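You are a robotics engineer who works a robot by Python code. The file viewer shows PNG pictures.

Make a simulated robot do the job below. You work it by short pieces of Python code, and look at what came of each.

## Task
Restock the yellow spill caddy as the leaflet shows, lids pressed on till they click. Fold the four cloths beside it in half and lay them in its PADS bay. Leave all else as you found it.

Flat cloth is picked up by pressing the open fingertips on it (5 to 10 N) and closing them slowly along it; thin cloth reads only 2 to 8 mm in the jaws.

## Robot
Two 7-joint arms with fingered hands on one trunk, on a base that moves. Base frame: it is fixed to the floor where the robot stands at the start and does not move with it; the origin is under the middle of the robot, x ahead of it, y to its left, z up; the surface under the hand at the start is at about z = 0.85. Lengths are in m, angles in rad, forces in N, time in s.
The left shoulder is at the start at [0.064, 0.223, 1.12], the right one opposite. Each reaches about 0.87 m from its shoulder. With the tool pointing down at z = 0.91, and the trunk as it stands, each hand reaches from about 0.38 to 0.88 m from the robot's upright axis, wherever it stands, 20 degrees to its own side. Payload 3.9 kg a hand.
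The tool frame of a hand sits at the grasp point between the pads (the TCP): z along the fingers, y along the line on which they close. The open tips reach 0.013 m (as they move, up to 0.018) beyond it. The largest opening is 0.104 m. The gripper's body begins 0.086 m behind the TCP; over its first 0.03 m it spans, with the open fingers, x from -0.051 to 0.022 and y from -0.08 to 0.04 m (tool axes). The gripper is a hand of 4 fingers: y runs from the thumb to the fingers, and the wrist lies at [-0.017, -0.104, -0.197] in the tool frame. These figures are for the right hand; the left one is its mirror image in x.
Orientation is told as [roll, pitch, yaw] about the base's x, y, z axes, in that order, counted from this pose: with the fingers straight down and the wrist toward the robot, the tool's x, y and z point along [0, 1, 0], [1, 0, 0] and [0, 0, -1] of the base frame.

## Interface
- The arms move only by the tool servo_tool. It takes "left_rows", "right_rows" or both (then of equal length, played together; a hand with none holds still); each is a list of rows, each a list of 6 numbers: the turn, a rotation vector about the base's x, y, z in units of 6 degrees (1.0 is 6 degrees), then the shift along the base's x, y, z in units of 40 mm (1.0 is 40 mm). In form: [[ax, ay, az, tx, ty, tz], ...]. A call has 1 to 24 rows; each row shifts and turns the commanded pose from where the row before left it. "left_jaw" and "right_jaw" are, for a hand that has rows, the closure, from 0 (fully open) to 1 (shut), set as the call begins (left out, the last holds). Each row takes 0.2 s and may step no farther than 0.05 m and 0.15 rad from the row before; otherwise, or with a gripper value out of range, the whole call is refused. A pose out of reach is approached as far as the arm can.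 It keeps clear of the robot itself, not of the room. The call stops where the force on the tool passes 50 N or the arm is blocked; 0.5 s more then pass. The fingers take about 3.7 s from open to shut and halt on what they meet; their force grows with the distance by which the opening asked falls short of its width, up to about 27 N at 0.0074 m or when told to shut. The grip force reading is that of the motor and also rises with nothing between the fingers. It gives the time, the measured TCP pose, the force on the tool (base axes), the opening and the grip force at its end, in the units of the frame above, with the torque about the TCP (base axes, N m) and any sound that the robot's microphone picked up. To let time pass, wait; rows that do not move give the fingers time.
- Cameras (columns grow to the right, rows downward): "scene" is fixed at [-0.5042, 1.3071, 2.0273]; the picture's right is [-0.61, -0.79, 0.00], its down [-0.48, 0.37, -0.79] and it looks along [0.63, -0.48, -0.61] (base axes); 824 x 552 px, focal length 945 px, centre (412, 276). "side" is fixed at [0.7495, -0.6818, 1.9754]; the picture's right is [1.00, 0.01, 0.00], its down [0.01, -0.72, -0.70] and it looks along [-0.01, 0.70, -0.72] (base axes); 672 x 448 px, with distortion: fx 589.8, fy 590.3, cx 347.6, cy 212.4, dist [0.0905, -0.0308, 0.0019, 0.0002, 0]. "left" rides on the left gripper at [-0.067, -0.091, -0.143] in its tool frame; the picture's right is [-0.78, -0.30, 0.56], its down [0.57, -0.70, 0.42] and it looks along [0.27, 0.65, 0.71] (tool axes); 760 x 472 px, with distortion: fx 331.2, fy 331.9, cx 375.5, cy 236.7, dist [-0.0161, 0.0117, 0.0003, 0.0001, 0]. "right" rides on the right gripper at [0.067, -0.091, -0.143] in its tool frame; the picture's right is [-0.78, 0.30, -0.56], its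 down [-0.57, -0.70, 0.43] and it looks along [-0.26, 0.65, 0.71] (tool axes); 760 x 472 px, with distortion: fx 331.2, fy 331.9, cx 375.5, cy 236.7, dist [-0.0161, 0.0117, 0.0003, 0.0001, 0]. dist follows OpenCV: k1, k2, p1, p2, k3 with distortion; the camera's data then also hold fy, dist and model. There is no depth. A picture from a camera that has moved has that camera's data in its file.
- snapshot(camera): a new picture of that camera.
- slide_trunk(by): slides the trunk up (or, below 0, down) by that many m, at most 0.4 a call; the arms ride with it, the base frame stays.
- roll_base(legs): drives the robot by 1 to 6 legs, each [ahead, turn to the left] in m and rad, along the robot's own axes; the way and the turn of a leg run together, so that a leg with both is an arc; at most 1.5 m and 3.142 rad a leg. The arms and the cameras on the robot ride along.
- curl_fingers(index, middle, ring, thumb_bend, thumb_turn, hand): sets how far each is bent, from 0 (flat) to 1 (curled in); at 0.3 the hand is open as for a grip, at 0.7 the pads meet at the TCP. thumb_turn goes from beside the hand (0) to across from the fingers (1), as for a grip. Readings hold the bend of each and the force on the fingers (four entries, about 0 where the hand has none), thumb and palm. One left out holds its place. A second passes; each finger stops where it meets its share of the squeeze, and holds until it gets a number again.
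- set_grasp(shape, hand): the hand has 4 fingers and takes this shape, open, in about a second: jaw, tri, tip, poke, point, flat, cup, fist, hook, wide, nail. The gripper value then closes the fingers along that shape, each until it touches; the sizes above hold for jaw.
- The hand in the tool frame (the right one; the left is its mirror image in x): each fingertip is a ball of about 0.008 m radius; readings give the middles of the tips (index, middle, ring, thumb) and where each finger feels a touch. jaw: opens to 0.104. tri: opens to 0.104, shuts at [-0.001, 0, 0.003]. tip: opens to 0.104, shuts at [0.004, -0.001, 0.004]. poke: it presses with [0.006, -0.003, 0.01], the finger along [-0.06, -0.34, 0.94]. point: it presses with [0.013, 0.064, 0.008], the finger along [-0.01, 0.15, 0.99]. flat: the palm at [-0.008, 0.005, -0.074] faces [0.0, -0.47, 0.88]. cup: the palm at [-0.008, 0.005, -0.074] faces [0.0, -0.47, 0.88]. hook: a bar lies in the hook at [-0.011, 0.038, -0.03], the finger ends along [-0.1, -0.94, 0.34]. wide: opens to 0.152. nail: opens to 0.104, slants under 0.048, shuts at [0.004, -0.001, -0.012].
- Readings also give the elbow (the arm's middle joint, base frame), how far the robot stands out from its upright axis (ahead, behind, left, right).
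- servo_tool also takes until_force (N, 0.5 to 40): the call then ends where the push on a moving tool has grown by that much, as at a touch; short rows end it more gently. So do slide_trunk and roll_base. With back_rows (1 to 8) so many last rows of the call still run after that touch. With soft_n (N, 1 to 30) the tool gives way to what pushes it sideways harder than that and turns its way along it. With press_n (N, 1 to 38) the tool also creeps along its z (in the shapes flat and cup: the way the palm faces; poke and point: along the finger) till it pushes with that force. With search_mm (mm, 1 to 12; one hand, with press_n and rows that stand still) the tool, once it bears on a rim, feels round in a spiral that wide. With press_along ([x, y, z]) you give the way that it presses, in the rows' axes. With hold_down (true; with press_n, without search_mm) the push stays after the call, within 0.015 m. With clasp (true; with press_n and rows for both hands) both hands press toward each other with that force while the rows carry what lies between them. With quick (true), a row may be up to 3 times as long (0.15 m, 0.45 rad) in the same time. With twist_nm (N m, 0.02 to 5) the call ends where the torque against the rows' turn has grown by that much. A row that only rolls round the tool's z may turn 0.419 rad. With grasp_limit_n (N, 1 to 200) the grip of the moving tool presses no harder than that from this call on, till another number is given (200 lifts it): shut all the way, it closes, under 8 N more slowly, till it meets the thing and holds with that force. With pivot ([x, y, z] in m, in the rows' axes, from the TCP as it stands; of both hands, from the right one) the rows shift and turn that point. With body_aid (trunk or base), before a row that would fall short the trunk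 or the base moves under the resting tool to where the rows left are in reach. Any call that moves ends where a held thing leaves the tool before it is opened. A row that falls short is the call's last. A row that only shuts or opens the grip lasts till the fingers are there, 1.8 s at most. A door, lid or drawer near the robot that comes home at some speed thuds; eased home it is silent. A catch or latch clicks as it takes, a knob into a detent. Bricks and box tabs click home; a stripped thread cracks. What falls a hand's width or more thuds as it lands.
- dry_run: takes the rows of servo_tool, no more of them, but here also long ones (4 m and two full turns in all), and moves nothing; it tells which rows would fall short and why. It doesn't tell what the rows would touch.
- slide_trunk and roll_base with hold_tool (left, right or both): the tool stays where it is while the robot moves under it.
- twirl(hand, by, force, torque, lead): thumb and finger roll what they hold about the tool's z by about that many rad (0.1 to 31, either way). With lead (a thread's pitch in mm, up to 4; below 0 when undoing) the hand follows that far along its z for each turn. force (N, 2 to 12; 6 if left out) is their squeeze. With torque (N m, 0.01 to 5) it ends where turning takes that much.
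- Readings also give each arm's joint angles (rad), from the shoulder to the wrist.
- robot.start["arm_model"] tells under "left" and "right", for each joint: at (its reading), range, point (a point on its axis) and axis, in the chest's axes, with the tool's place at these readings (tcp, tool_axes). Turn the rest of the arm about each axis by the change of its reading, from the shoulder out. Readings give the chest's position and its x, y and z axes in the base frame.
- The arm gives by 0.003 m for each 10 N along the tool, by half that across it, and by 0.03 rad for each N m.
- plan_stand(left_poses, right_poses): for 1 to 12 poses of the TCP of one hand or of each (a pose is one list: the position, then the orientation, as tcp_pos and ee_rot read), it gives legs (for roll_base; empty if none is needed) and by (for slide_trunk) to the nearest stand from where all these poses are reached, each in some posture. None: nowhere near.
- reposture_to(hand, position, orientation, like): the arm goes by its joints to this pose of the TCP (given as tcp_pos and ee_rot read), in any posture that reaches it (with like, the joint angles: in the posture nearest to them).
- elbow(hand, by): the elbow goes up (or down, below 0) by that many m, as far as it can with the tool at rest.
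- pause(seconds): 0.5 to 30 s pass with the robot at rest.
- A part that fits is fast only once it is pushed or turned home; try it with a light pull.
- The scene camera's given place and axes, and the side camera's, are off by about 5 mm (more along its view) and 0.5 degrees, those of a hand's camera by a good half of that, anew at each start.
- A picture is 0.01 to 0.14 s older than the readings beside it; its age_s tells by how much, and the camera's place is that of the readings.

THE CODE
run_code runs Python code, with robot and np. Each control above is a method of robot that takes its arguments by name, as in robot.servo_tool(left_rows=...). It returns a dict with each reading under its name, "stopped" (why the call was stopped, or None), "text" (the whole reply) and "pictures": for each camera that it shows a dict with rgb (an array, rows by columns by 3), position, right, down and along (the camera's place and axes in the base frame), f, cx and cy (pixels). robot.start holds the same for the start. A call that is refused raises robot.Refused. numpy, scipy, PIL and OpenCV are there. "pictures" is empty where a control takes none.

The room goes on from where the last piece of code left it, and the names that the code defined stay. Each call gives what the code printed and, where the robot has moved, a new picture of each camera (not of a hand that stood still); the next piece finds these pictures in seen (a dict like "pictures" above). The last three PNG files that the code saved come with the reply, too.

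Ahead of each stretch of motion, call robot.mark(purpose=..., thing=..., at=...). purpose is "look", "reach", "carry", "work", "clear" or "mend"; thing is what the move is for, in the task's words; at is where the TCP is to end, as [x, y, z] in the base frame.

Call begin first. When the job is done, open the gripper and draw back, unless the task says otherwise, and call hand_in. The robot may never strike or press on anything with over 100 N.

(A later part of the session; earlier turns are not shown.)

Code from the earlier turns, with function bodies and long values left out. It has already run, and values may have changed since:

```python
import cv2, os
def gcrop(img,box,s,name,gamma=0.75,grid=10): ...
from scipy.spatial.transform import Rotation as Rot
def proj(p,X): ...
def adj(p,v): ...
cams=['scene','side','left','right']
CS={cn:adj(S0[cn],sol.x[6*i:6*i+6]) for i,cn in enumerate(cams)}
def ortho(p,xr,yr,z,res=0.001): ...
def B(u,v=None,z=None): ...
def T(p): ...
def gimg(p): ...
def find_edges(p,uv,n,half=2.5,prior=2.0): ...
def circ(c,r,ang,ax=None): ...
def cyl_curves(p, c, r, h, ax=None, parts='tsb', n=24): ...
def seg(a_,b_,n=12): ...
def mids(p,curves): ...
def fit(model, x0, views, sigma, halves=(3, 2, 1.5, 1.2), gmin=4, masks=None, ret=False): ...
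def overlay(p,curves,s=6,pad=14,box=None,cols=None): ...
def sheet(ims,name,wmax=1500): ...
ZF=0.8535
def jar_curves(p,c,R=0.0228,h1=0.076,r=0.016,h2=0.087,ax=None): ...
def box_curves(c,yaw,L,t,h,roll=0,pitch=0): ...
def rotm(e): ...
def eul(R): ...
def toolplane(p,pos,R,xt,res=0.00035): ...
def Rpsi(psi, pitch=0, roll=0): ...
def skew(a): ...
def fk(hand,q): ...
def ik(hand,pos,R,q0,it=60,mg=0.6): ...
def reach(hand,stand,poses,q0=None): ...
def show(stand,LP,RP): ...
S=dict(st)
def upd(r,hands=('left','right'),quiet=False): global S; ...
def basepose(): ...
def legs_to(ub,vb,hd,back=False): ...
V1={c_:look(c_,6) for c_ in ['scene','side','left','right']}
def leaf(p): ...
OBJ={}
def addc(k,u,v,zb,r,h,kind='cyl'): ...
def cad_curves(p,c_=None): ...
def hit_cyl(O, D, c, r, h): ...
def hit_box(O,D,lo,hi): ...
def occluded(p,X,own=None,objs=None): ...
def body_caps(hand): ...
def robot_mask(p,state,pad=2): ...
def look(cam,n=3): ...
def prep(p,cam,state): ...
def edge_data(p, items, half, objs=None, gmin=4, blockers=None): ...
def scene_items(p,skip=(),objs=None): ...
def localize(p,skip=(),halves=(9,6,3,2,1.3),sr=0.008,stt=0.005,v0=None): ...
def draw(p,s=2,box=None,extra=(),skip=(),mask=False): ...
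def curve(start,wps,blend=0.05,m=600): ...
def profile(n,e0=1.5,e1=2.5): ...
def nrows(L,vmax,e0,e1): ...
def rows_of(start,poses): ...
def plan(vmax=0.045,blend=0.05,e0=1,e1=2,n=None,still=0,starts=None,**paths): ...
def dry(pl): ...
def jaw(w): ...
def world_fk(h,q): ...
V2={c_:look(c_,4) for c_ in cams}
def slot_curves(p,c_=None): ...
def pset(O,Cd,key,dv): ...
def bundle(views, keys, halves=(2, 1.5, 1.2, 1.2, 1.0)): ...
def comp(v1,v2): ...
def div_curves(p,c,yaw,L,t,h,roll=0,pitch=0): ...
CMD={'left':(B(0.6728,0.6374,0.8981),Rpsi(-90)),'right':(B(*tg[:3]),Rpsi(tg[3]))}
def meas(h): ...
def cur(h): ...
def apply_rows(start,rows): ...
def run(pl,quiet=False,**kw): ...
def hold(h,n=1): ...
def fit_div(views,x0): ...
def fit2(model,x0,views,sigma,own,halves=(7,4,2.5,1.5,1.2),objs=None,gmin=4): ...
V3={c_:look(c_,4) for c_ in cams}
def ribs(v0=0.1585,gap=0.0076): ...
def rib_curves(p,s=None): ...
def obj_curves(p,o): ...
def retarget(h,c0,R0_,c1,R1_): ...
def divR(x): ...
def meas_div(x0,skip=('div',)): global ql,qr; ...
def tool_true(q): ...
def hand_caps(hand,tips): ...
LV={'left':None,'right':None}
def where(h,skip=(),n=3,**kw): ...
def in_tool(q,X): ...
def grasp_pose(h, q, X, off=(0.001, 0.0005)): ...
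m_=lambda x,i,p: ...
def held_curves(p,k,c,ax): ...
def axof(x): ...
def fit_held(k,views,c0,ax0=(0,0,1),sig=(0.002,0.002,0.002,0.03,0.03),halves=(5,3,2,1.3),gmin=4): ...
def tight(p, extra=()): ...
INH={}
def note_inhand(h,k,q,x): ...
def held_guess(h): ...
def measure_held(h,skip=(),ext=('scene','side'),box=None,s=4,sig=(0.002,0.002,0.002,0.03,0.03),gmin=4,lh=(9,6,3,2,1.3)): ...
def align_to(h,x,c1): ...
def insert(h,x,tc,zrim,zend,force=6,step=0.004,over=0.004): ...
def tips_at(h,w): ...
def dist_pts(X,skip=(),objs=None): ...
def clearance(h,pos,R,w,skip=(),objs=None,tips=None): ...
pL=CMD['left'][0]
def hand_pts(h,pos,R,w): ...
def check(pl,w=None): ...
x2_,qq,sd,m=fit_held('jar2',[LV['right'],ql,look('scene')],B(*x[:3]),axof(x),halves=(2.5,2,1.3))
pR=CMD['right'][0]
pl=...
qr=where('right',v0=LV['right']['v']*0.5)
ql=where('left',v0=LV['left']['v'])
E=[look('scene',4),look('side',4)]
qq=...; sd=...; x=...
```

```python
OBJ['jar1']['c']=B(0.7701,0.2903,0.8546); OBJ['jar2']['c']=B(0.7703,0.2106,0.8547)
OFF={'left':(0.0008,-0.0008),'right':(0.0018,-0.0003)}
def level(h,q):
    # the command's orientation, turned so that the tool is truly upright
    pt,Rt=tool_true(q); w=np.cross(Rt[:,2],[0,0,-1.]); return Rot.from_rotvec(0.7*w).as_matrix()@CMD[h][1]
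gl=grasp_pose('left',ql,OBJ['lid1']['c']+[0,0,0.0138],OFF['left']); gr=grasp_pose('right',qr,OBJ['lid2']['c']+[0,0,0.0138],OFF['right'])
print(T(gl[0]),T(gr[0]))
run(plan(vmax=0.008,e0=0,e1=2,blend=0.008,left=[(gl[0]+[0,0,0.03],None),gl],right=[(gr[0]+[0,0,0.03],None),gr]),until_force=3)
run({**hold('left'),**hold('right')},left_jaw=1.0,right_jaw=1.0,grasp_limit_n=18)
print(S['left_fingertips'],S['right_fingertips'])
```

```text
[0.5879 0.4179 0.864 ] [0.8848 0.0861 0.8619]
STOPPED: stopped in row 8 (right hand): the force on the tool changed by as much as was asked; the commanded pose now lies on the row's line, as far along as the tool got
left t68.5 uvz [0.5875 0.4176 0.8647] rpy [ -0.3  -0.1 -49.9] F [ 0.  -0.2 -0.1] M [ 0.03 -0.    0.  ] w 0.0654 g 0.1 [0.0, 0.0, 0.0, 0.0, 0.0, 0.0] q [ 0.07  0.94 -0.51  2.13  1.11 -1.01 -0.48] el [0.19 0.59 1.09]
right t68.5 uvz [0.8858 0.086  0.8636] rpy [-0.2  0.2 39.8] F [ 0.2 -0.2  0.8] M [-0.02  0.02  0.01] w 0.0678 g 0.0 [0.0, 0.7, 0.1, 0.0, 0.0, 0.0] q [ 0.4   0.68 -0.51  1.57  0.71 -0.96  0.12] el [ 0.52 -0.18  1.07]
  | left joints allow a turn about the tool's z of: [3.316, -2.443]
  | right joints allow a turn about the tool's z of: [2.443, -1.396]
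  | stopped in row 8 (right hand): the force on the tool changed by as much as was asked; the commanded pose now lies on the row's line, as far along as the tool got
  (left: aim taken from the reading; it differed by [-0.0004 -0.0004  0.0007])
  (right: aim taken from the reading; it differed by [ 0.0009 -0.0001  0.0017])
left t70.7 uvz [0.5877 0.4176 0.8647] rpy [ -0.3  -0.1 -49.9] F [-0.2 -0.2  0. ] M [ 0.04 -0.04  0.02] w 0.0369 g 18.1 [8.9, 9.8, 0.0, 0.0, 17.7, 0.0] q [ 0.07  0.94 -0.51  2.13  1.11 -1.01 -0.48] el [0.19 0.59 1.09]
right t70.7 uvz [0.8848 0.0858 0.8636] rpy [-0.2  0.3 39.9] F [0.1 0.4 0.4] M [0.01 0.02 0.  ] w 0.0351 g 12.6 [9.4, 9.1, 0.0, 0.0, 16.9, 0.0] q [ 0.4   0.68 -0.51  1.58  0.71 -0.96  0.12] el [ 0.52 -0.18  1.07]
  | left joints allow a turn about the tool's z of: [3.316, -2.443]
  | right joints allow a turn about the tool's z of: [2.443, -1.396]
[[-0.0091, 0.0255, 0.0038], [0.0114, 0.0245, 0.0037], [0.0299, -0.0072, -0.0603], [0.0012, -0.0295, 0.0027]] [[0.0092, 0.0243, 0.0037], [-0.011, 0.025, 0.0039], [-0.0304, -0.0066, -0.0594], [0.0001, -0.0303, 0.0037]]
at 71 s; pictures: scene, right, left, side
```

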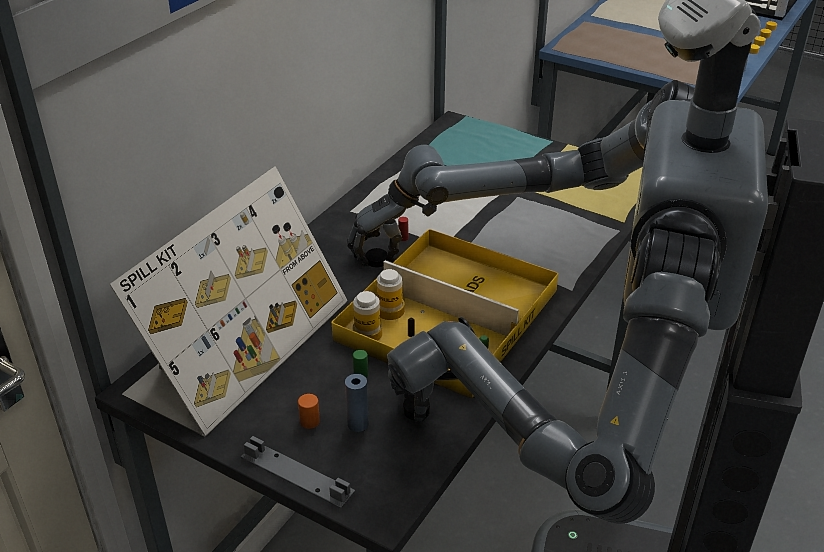

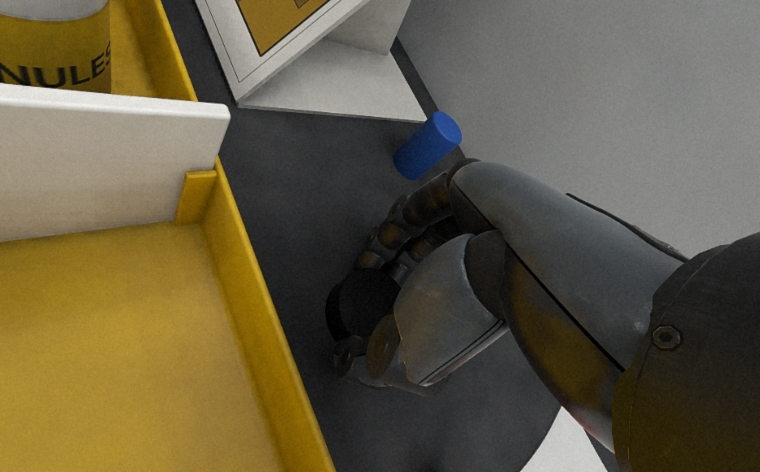

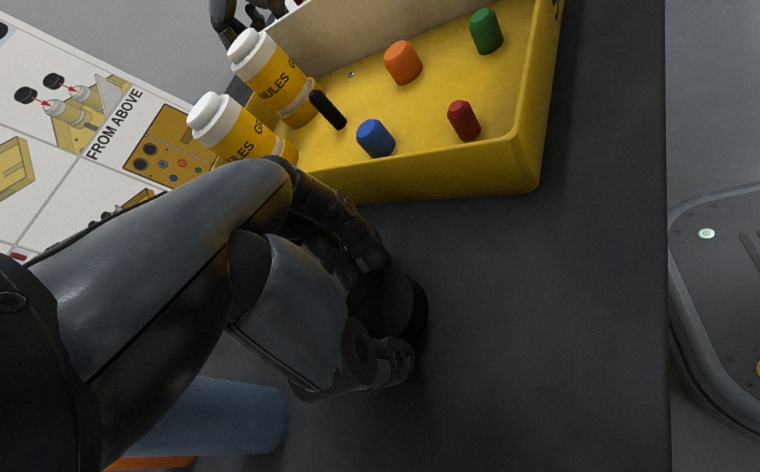

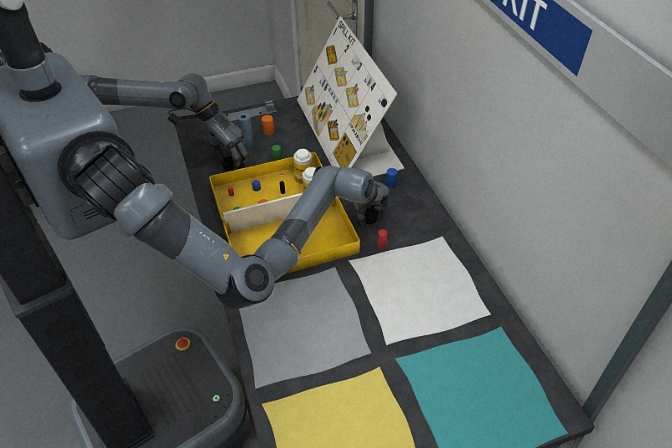

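```python
def measure_grip(h,k,gmin=4,lh=(4,2,1.3),sig=(0.002,0.002,0.0004,0.01,0.01)):
    sk=tuple(INH[hh][0] for hh in INH)+(k,)
    q=where(h,skip=sk,v0=LV[h]['v'],halves=lh,n=5)
    x,qq,sd,m=fit_held(k,[q],OBJ[k]['c'],sig=sig,gmin=gmin); print(k,x,x[:3]-T(OBJ[k]['c']),qq,sd); note_inhand(h,k,q,x)
    return draw(q,4,box=(310,220,480,400) if h=='left' else (270,220,440,400),extra=m(x,0,q),skip=sk)
OBJ['lid1'].update(r=0.023,h=0.0147); OBJ['lid2'].update(r=0.023,h=0.0147)
sheet([measure_grip('left','lid1',2),measure_grip('right','lid2',2)],'c2.png',1700)
pL=CMD['left'][0]; pR=CMD['right'][0]
pl=plan(vmax=0.04,e0=2,e1=3,still=2,left=[(pL+[0,0,0.125],None,0.06),(B(0.7705,0.2955,0.995),None,0.03),(B(0.7705,0.2955,0.966),None)],right=[(pR+[0,0,0.12],None,0.05),(B(0.875,0.06,1.0),Rpsi(42))])
check(pl)
robot.mark(purpose='carry',thing='lid',at=B(0.7705,0.2955,0.946).tolist())
run(pl)
x=measure_held('left',gmin=2.5); print(T(OBJ['jar1']['c']))
```

```text
left (318, 0.2, 0.88) rot [-0.0105 -0.0029  0.0017] cam shift [-0.0005 -0.0042  0.0013] tcp true-told [-0.     -0.0056  0.0019]
lid1 [ 0.5872  0.4131  0.8505  0.0668 -0.0085] [-0.0006  0.0006 -0.    ] [(41, 0.16)] [0.0003 0.0002 0.0004 0.0067 0.0099]
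  in hand [ 0.0006 -0.0012  0.0161] [ 0.0349  0.0614 -0.9975]
right (92, 0.24, 0.85) rot [ 0.0056  0.0011 -0.0084] cam shift [-0.0025 -0.      0.0039] tcp true-told [-0.0026 -0.0002  0.0038]
lid2 [0.8839 0.0821 0.8506 0.0353 0.0362] [-0.0006 -0.0019  0.0001] [(38, 0.17)] [0.0003 0.0001 0.0005 0.0098 0.0139]
  in hand [-0.0038 -0.0008  0.0168] [ 0.0075  0.0479 -0.9988]
   left 32 38 48 68 73 79 61 41 39 35 20:jar1 11:jar1 11:jar1 11:jar1
   right 24 26 31 36 43 53 65 78 89 95 98 99 99 99
   held 57 45 57 45 60 45 58 45 65 47 80 54 71 64 43 75 35 87 32 92 16:jar1 93 7:jar1 93 7:jar1 93 7:jar1 93
   hh 319 315 310 298 271 243 220 199 184 172 171 174 174 174
STOPPED: stopped in row 7 (left hand): the held thing left the tool; the commanded pose is now the measured one
left t72.3 uvz [0.6553 0.3718 0.9911] rpy [ -0.4   0.  -49.8] F [ 0.   0.1 -0.1] M [-0.02 -0.02  0.  ] w 0.0126 g 0.2 [0.0, 0.0, 0.0, 0.0, 0.0, 0.0] q [ 0.42  0.89 -0.52  2.17  1.19 -1.24 -0.2 ] el [0.29 0.6  1.11]
right t72.3 uvz [0.8853 0.0845 0.9408] rpy [-0.1  0.4 39.8] F [ 0.2 -0.1 -0.3] M [-0.01  0.03  0.01] w 0.0345 g 12.3 [7.0, 6.9, 0.1, 0.0, 13.1, 0.1] q [ 0.44  0.75 -0.44  1.72  0.78 -1.13  0.17] el [ 0.53 -0.19  1.09]
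  | left joints allow a turn about the tool's z of: [3.142, -1.745]
  | right joints allow a turn about the tool's z of: [2.793, -1.745]
  | heard: thud
  | stopped in row 7 (left hand): the held thing left the tool; the commanded pose is now the measured one
  (left: aim taken from the reading; it differed by [-0.1152  0.0763  0.0251])
  (right: aim taken from the reading; it differed by [ 0.0103  0.0245 -0.0592])
left (461, 0.23, 0.85) rot [-0.0113 -0.0059 -0.0018] cam shift [-0.0019 -0.0037 -0.0007] tcp true-told [-0.0011 -0.0056  0.0002]
  carried guess [0.6539 0.3673 0.9752] [ 0.0657 -0.0087]
  hand cam      [ 0.6561  0.3681  0.9759  0.0574 -0.0156] [(14, 0.29)] [0.0015 0.0008 0.0023 0.0209 0.0229]
  all cams      [ 0.6587  0.3668  0.973   0.0568 -0.0088] [(16, 0.55), (23, 0.27), (3, 0.56)] [0.0004 0.0003 0.0006 0.0201 0.0216]
  in hand [0.004  0.0021 0.0184] [ 0.0283  0.0555 -0.9981]
[0.7701 0.2903 0.8546]
at 77 s; pictures: scene, right, left, side, c2.png, c1.png
```

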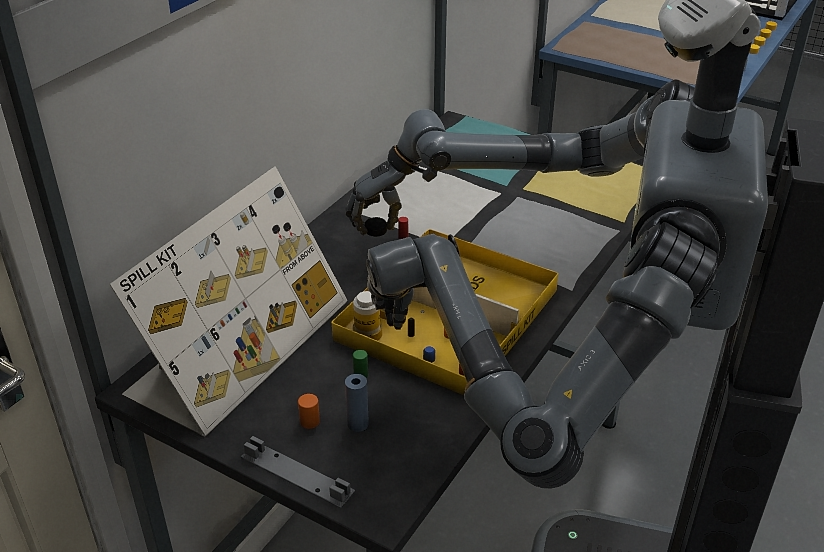

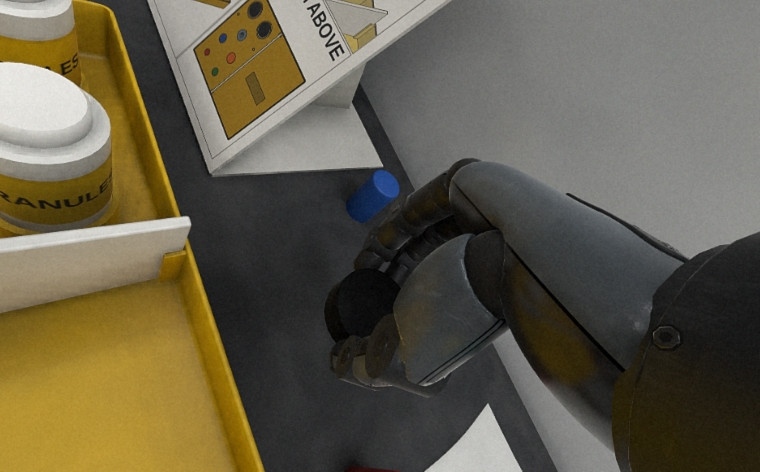

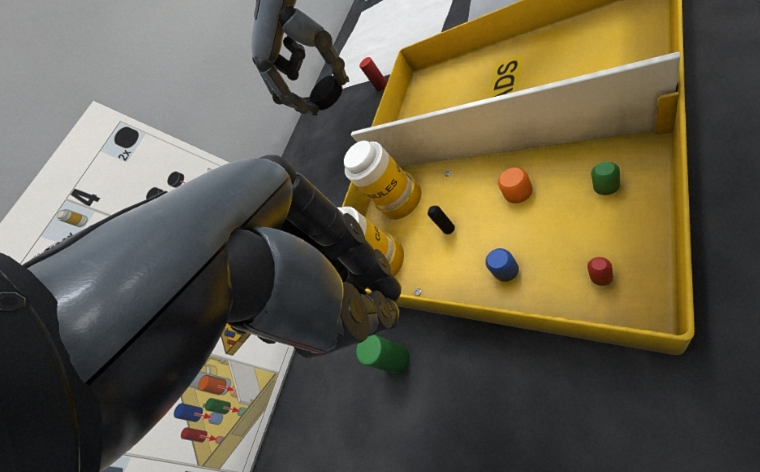

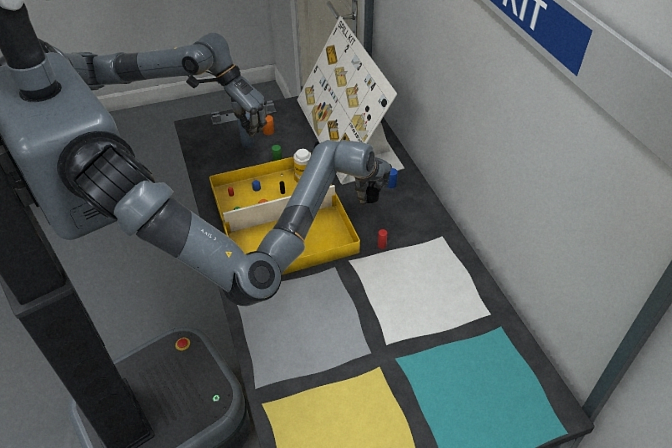

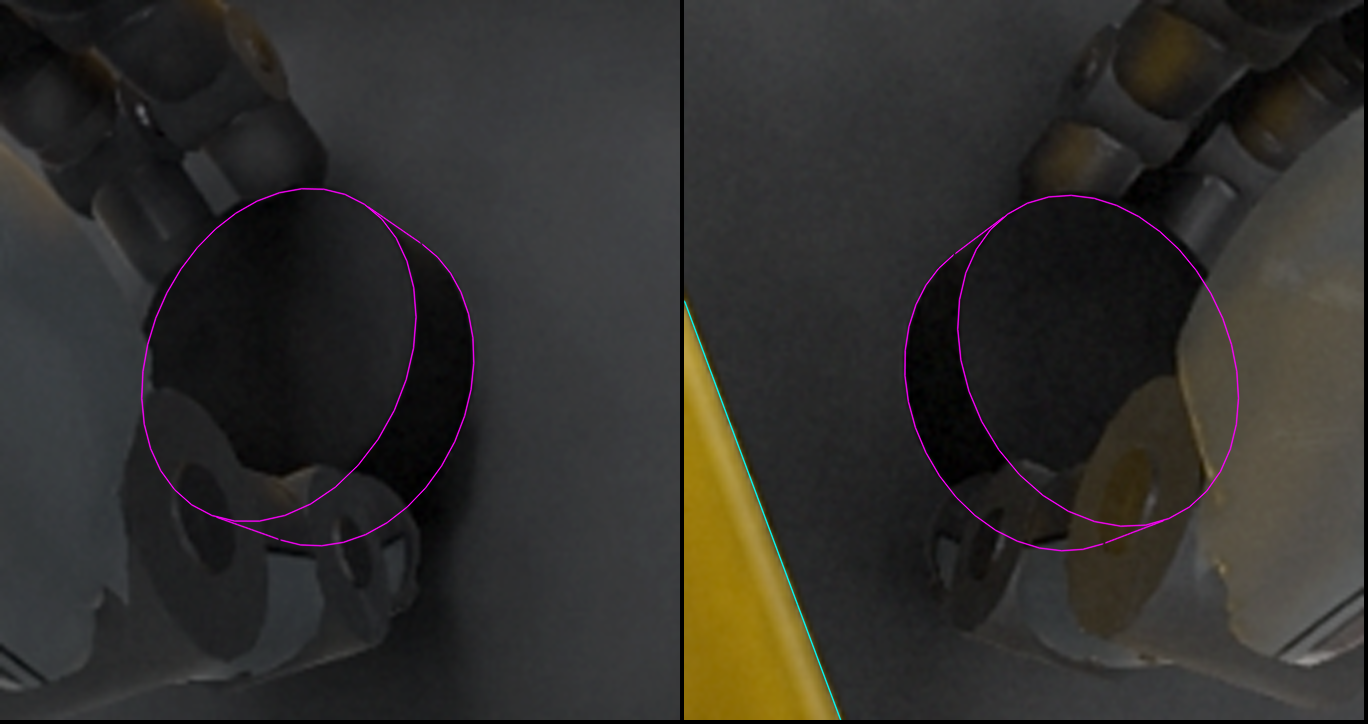

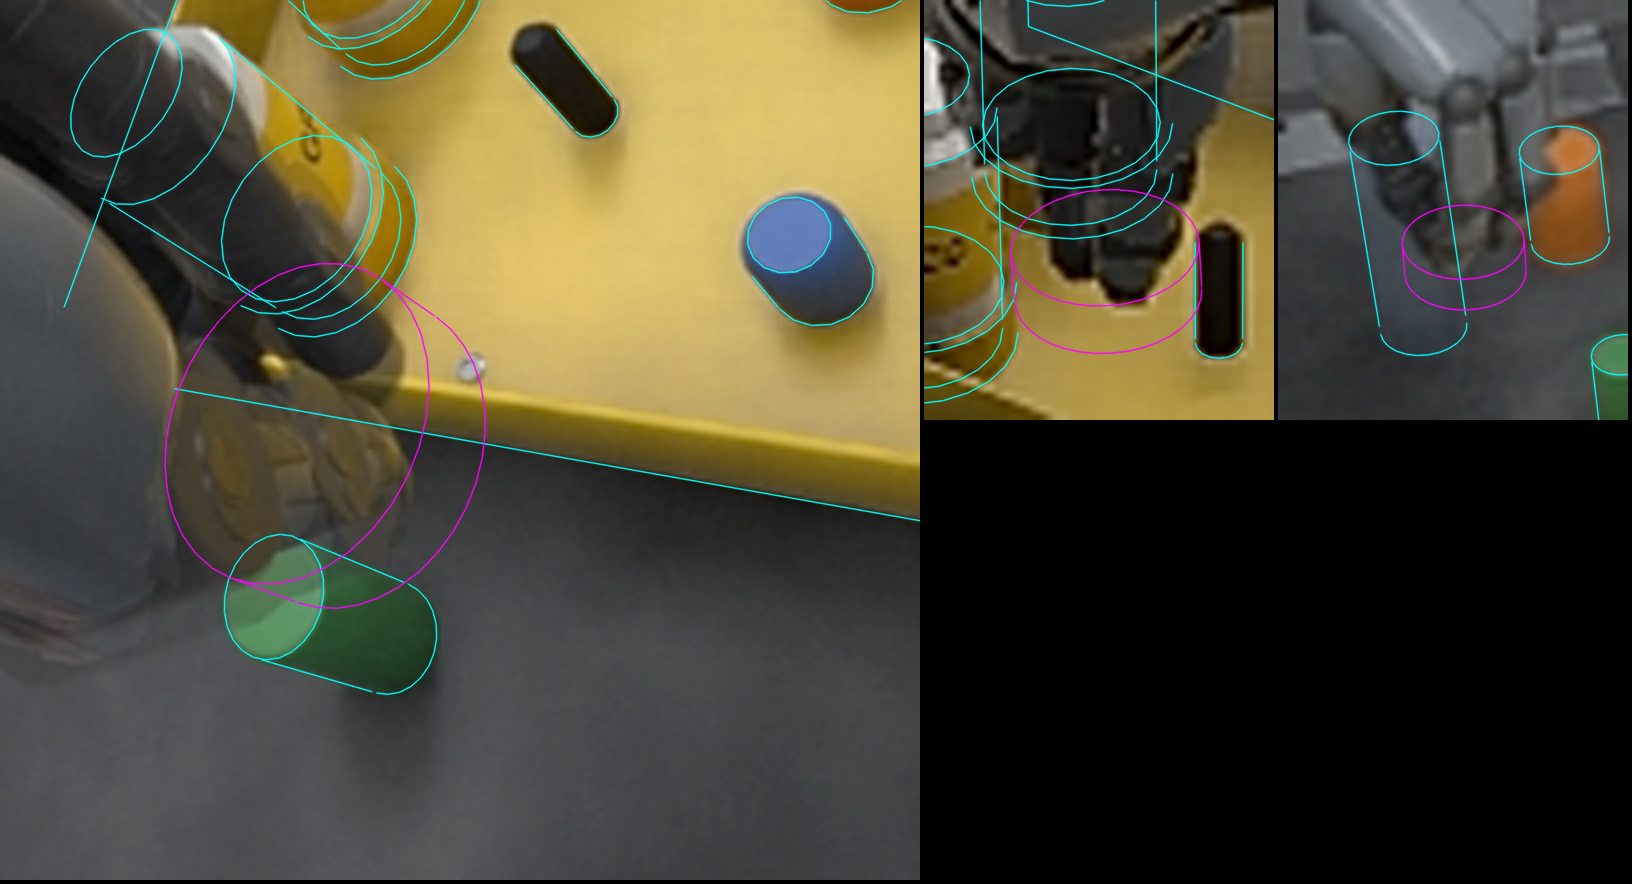

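```python
del INH['left']
V5={c_:look(c_,6) for c_ in cams}
gcrop(V5['scene']['rgb'],(60,100,824,552),2,'c1.png',gamma=0.55,grid=20)
gcrop(V5['side']['rgb'],(0,0,672,448),2.2,'c2.png',gamma=0.55,grid=20)
gcrop(V5['left']['rgb'],(0,0,760,472),2,'c3.png',gamma=0.55,grid=20)
r=robot.snapshot(camera='right'); print(r['text'])
```

```text
taken
at 77 s; pictures: c1.png, c2.png, c3.png
```

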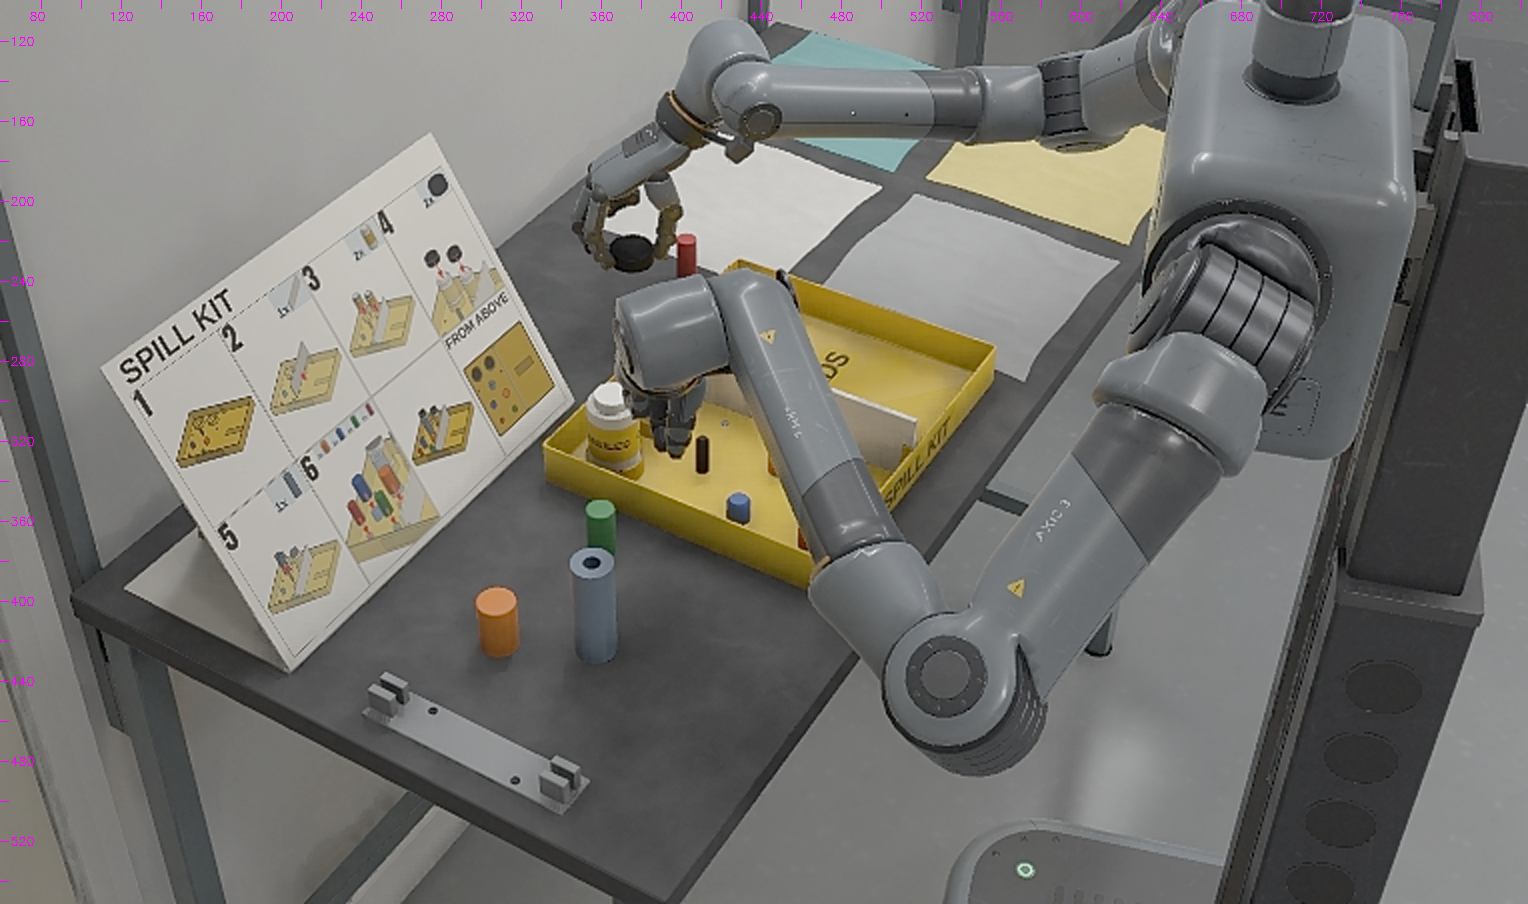

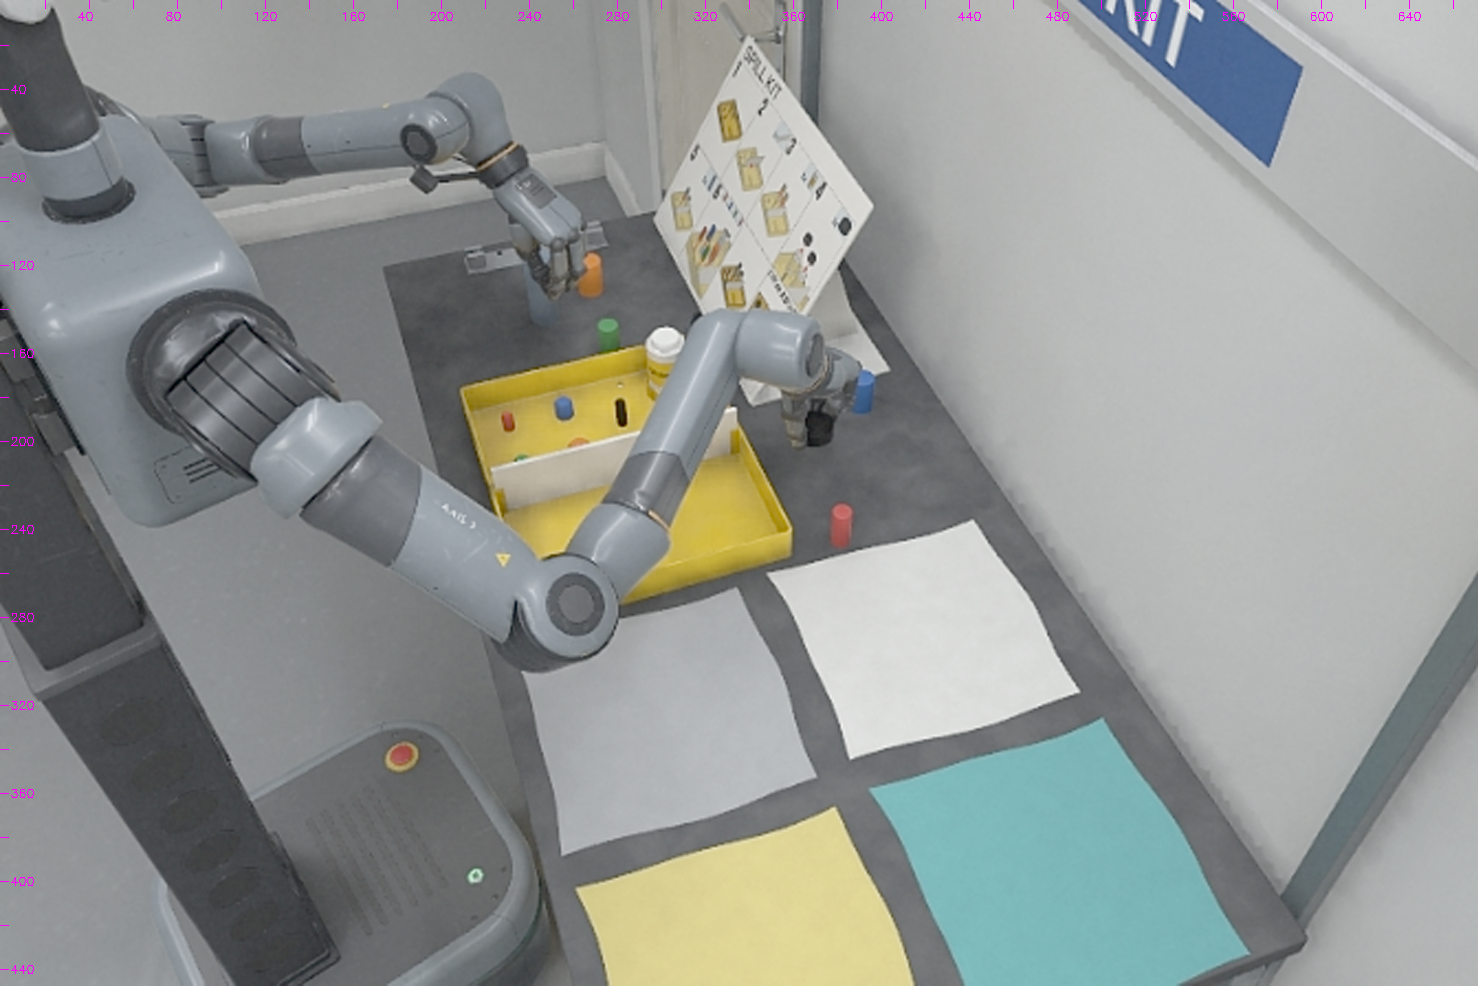

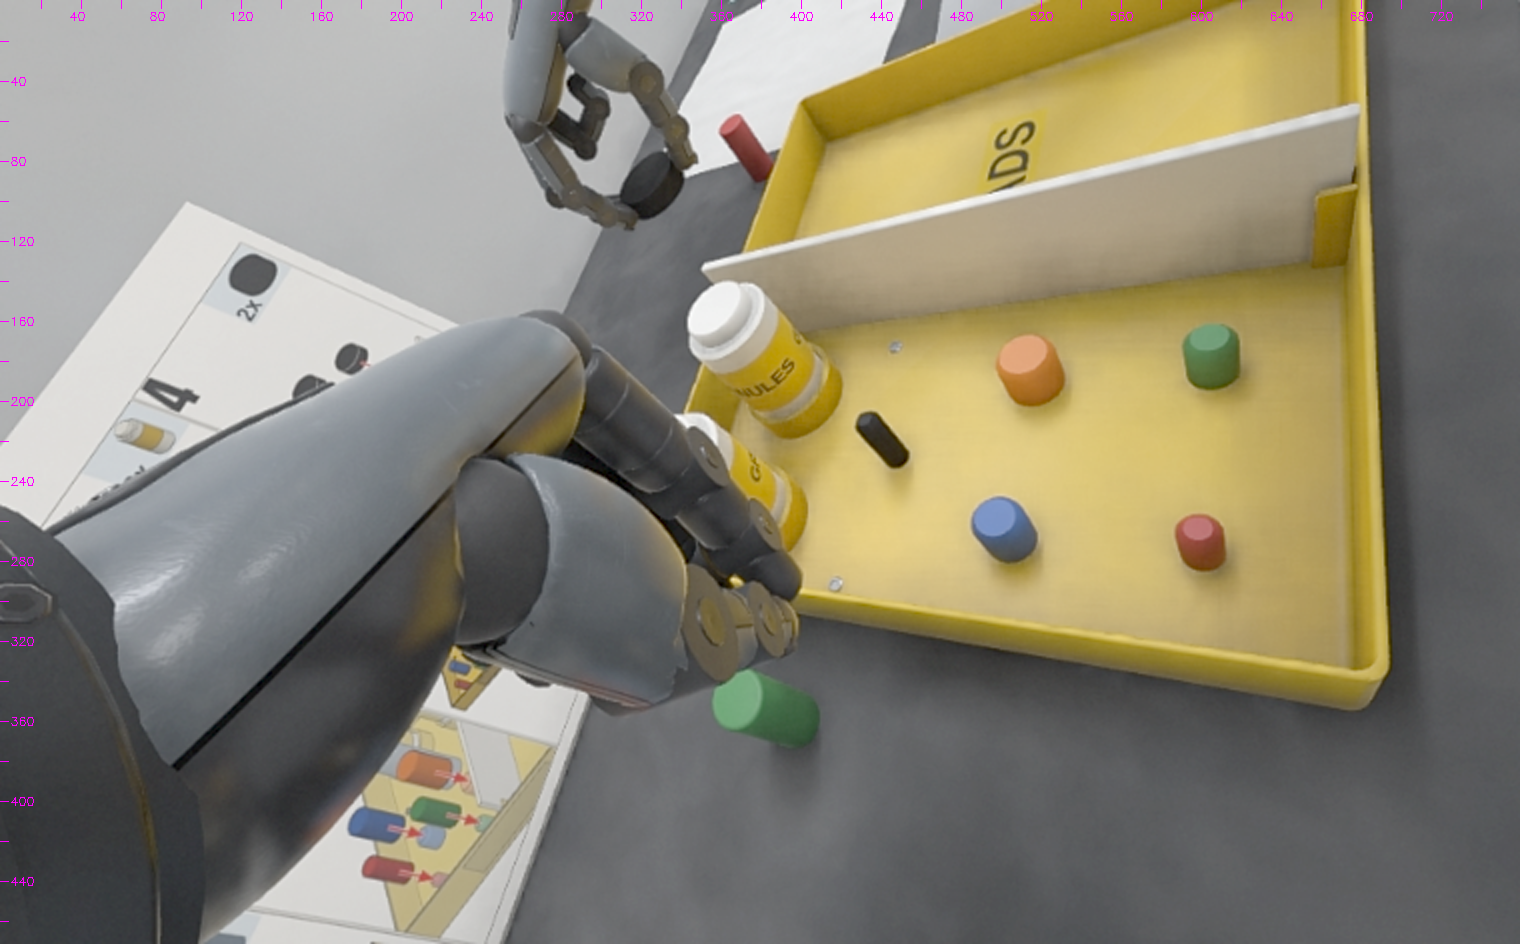

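```python
ims=[]
for c_ in ('scene','side'):
    now=V5[c_]['rgb'].astype(float); dmin=None
    for old in (V1[c_],V2[c_],V3[c_],CS[c_],E[0] if c_=='scene' else E[1]):
        o_=old['rgb'].astype(float); o_*=np.median(now.sum(2)/(o_.sum(2)+1))
        d_=cv2.GaussianBlur(np.abs(now-o_).max(2),(0,0),1); dmin=d_ if dmin is None else np.minimum(dmin,d_)
    im=gimg(V5[c_]).astype(np.uint8).copy(); im[dmin>10]=(im[dmin>10]*0.5+[127,0,0]).astype(np.uint8); ims.append(im)
sheet(ims,'c1.png',1600)
gcrop(LV['left']['rgb'],(300,0,760,472),2.5,'c2.png',gamma=0.55,grid=20)
gcrop(V5['right']['rgb'],(0,0,760,472),2,'c3.png',gamma=0.55,grid=20)
```

```text
at 77 s; pictures: c1.png, c2.png, c3.png
```

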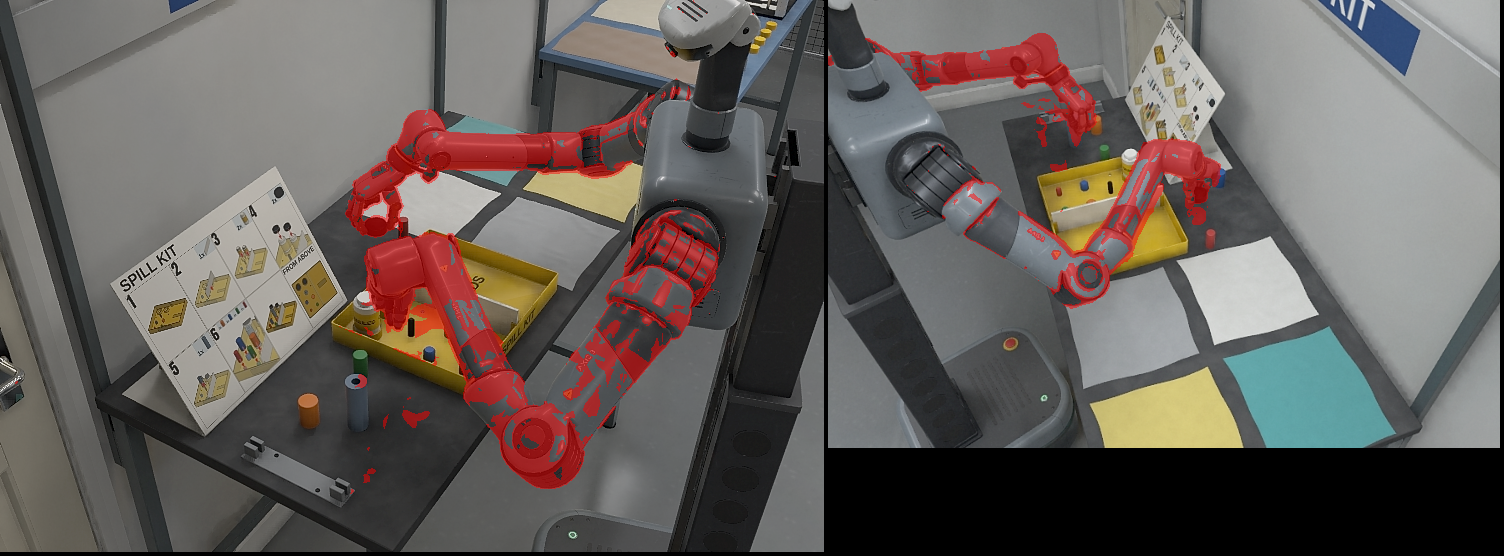

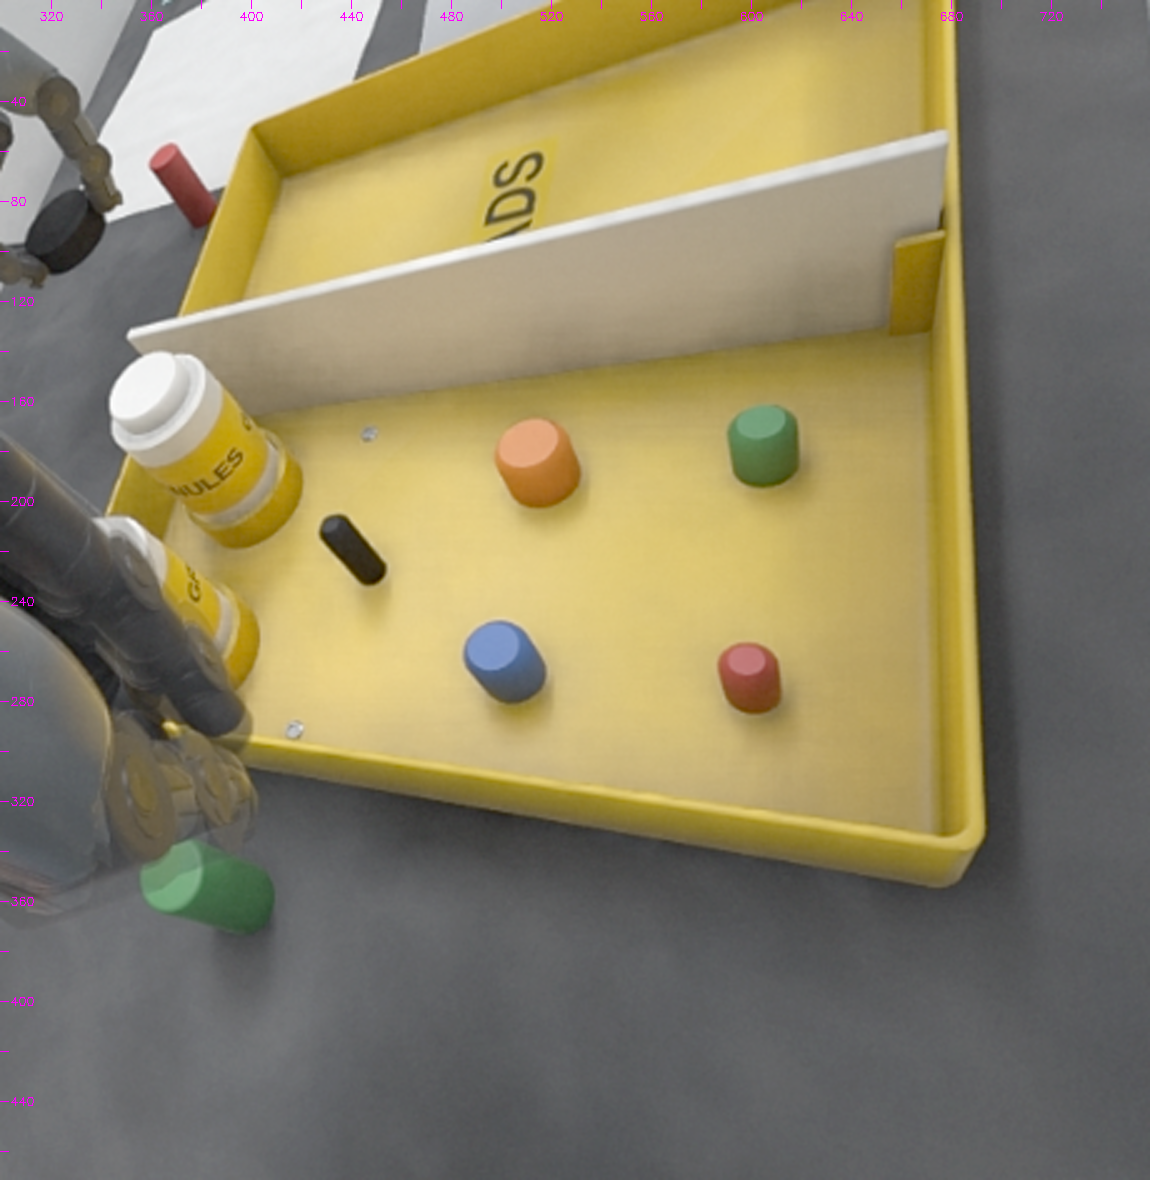

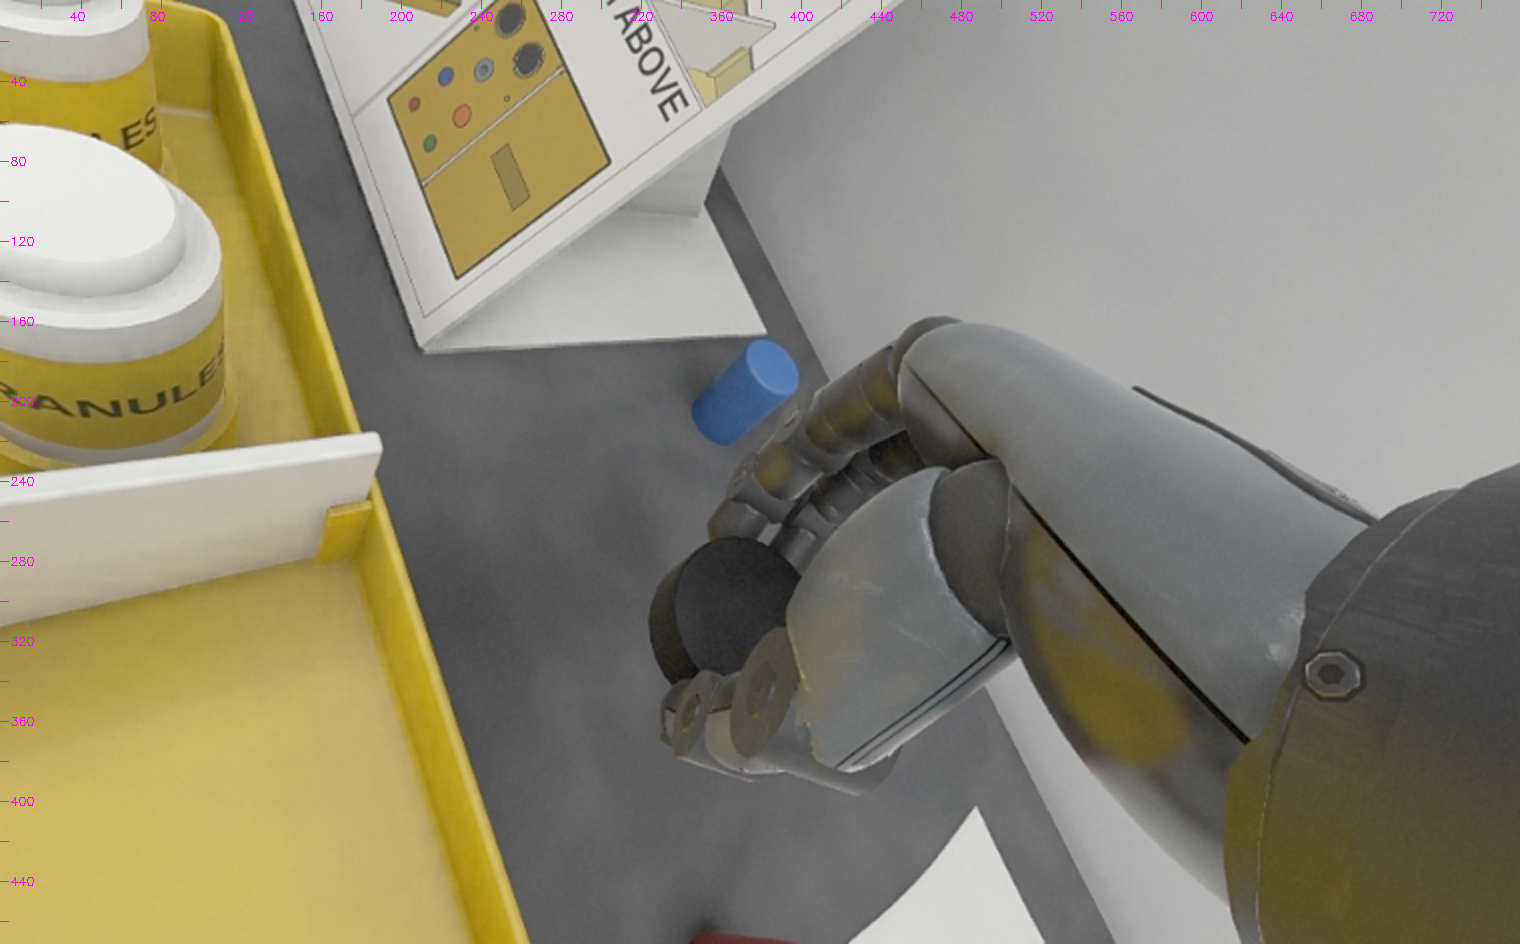

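```python
lid1_old=OBJ.pop('lid1')
pR=CMD['right'][0]
pl=plan(vmax=0.025,e0=2,e1=3,still=2,right=[(B(0.885,0.085,0.99),Rpsi(38),0.03),(B(0.773,0.212,0.99),Rpsi(35),0.025),(B(0.773,0.212,0.964),Rpsi(35))])
check(pl)
robot.mark(purpose='carry',thing='lid',at=B(0.773,0.212,0.945).tolist())
r=run(pl); print(S['right_fingertips'])
def measure_held(h,skip=(),ext=('scene','side'),box=None,s=4,sig=(0.002,0.002,0.002,0.03,0.03),gmin=4,lh=(9,6,3,2,1.3),other=False):
    k=INH[h][0]
    for hh in INH: OBJ[INH[hh][0]]['c']=held_guess(hh)[0]
    sk=tuple(INH[hh][0] for hh in INH)+tuple(skip)
    q=where(h,skip=sk,v0=LV[h]['v'],halves=lh,n=5); pt,Rt=tool_true(q); c0=pt+Rt@INH[h][1]; a0=Rt@INH[h][2]; OBJ[k]['c']=c0
    q=localize(adj(q,-q['v']),skip=sk,v0=q['v'],halves=(2,1.3)); LV[h]=q
    print('  carried guess',T(c0),T(a0)[:2])
    x1,qq,sd,m=fit_held(k,[q],c0,a0,sig=sig,gmin=gmin); print('  hand cam     ',x1,qq,sd)
    E=[look(c_,4) for c_ in ext]
    if other:
        ho='left' if h=='right' else 'right'; E=[where(ho,skip=sk,v0=LV[ho]['v'],halves=(5,3,2,1.3),n=4)]+E
    x,qq,sd,m=fit_held(k,[q]+E,B(*x1[:3]),axof(x1),sig=sig,halves=(3.5,2.5,2,1.3),gmin=gmin); print('  all cams     ',x,qq,sd)
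    ims=[draw(q,s,box=box or ((310,220,510,410) if h=='left' else (240,220,440,410)),extra=m(x,0,q),skip=sk)]
    for p in E:
        uv=proj(p,B(*x[:3])+[0,0,OBJ[k]['h']*0.2])[0].astype(int); hw=50 if p.get('hand') else 25; H_,W_=p['mask'].shape
        if hw<uv[0]<W_-hw and hw<uv[1]<H_-hw: ims.append(draw(p,4 if p.get('hand') else 7,box=(uv[0]-hw,uv[1]-hw,uv[0]+hw,uv[1]+hw),extra=m(x,0,p),skip=sk))
    sheet(ims,'c1.png',1600); note_inhand(h,k,q,x); globals()['LASTE']=E; return x
if not r['stopped']:
    x=measure_held('right',gmin=2.5,other=True)
    xj,qq,sd,m=fit_held('jar2',[LV['right']]+LASTE,OBJ['jar2']['c'],sig=(0.001,0.001,0.001,0.004,0.004),halves=(2.5,2,1.3)); print('jar2',xj,qq,'neck',T(B(*xj[:3])+axof(xj)*0.088))
```

```text
right 58 71 86 83 69 59 52 40 35 27 15:jar2 9:jar2 9:jar2 9:jar2
   held 58 70 83 68 54 49 38 31 30 22 11:jar2 5:jar2 5:jar2 5:jar2
   hh 247 247 239 218 196 174 153 133 114 100 95 94 94 94
right t79.7 uvz [0.7724 0.213  0.9648] rpy [-0.2  0.1 35.4] F [ 0.1  0.1 -0.1] M [-0.03  0.04  0.02] w 0.0336 g 12.4 [5.9, 7.1, 0.1, 0.0, 12.4, 0.1] q [ 0.45  0.58 -0.68  2.    0.4  -1.36  0.62] el [ 0.52 -0.15  1.06]
  | right joints allow a turn about the tool's z of: [1.222, -3.665]
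[[0.01, 0.0228, 0.0043], [-0.011, 0.0239, 0.0042], [-0.0292, -0.0042, -0.0651], [0.0005, -0.0296, 0.0032]]
right (303, 0.31, 0.79) rot [ 0.0172 -0.0077 -0.0102] cam shift [-0.0035 -0.0021  0.0046] tcp true-told [-0.0024 -0.0007  0.0055]
  carried guess [0.7716 0.2089 0.9535] [0.0263 0.0193]
  hand cam      [0.771  0.2071 0.9548 0.064  0.0567] [(37, 0.19)] [0.0012 0.0002 0.0021 0.0173 0.0123]
left (437, 0.26, 0.82) rot [-0.0124 -0.0046 -0.0022] cam shift [-0.0012 -0.0034 -0.0008] tcp true-told [-0.0006 -0.0054  0.    ]
  all cams      [0.7717 0.2071 0.9542 0.0479 0.0757] [(37, 0.22), (32, 0.27), (0, -1), (28, 0.18)] [0.0002 0.0001 0.0002 0.0078 0.0089]
  in hand [-0.0054 -0.0019  0.016 ] [ 0.0413  0.0973 -0.9944]
jar2 [0.7699 0.2105 0.8548 0.002  0.0018] [(48, 0.25), (70, 0.28), (0, -1), (47, 0.22)] neck [0.7701 0.2107 0.9428]
at 80 s; pictures: scene, right, side, c1.png
```

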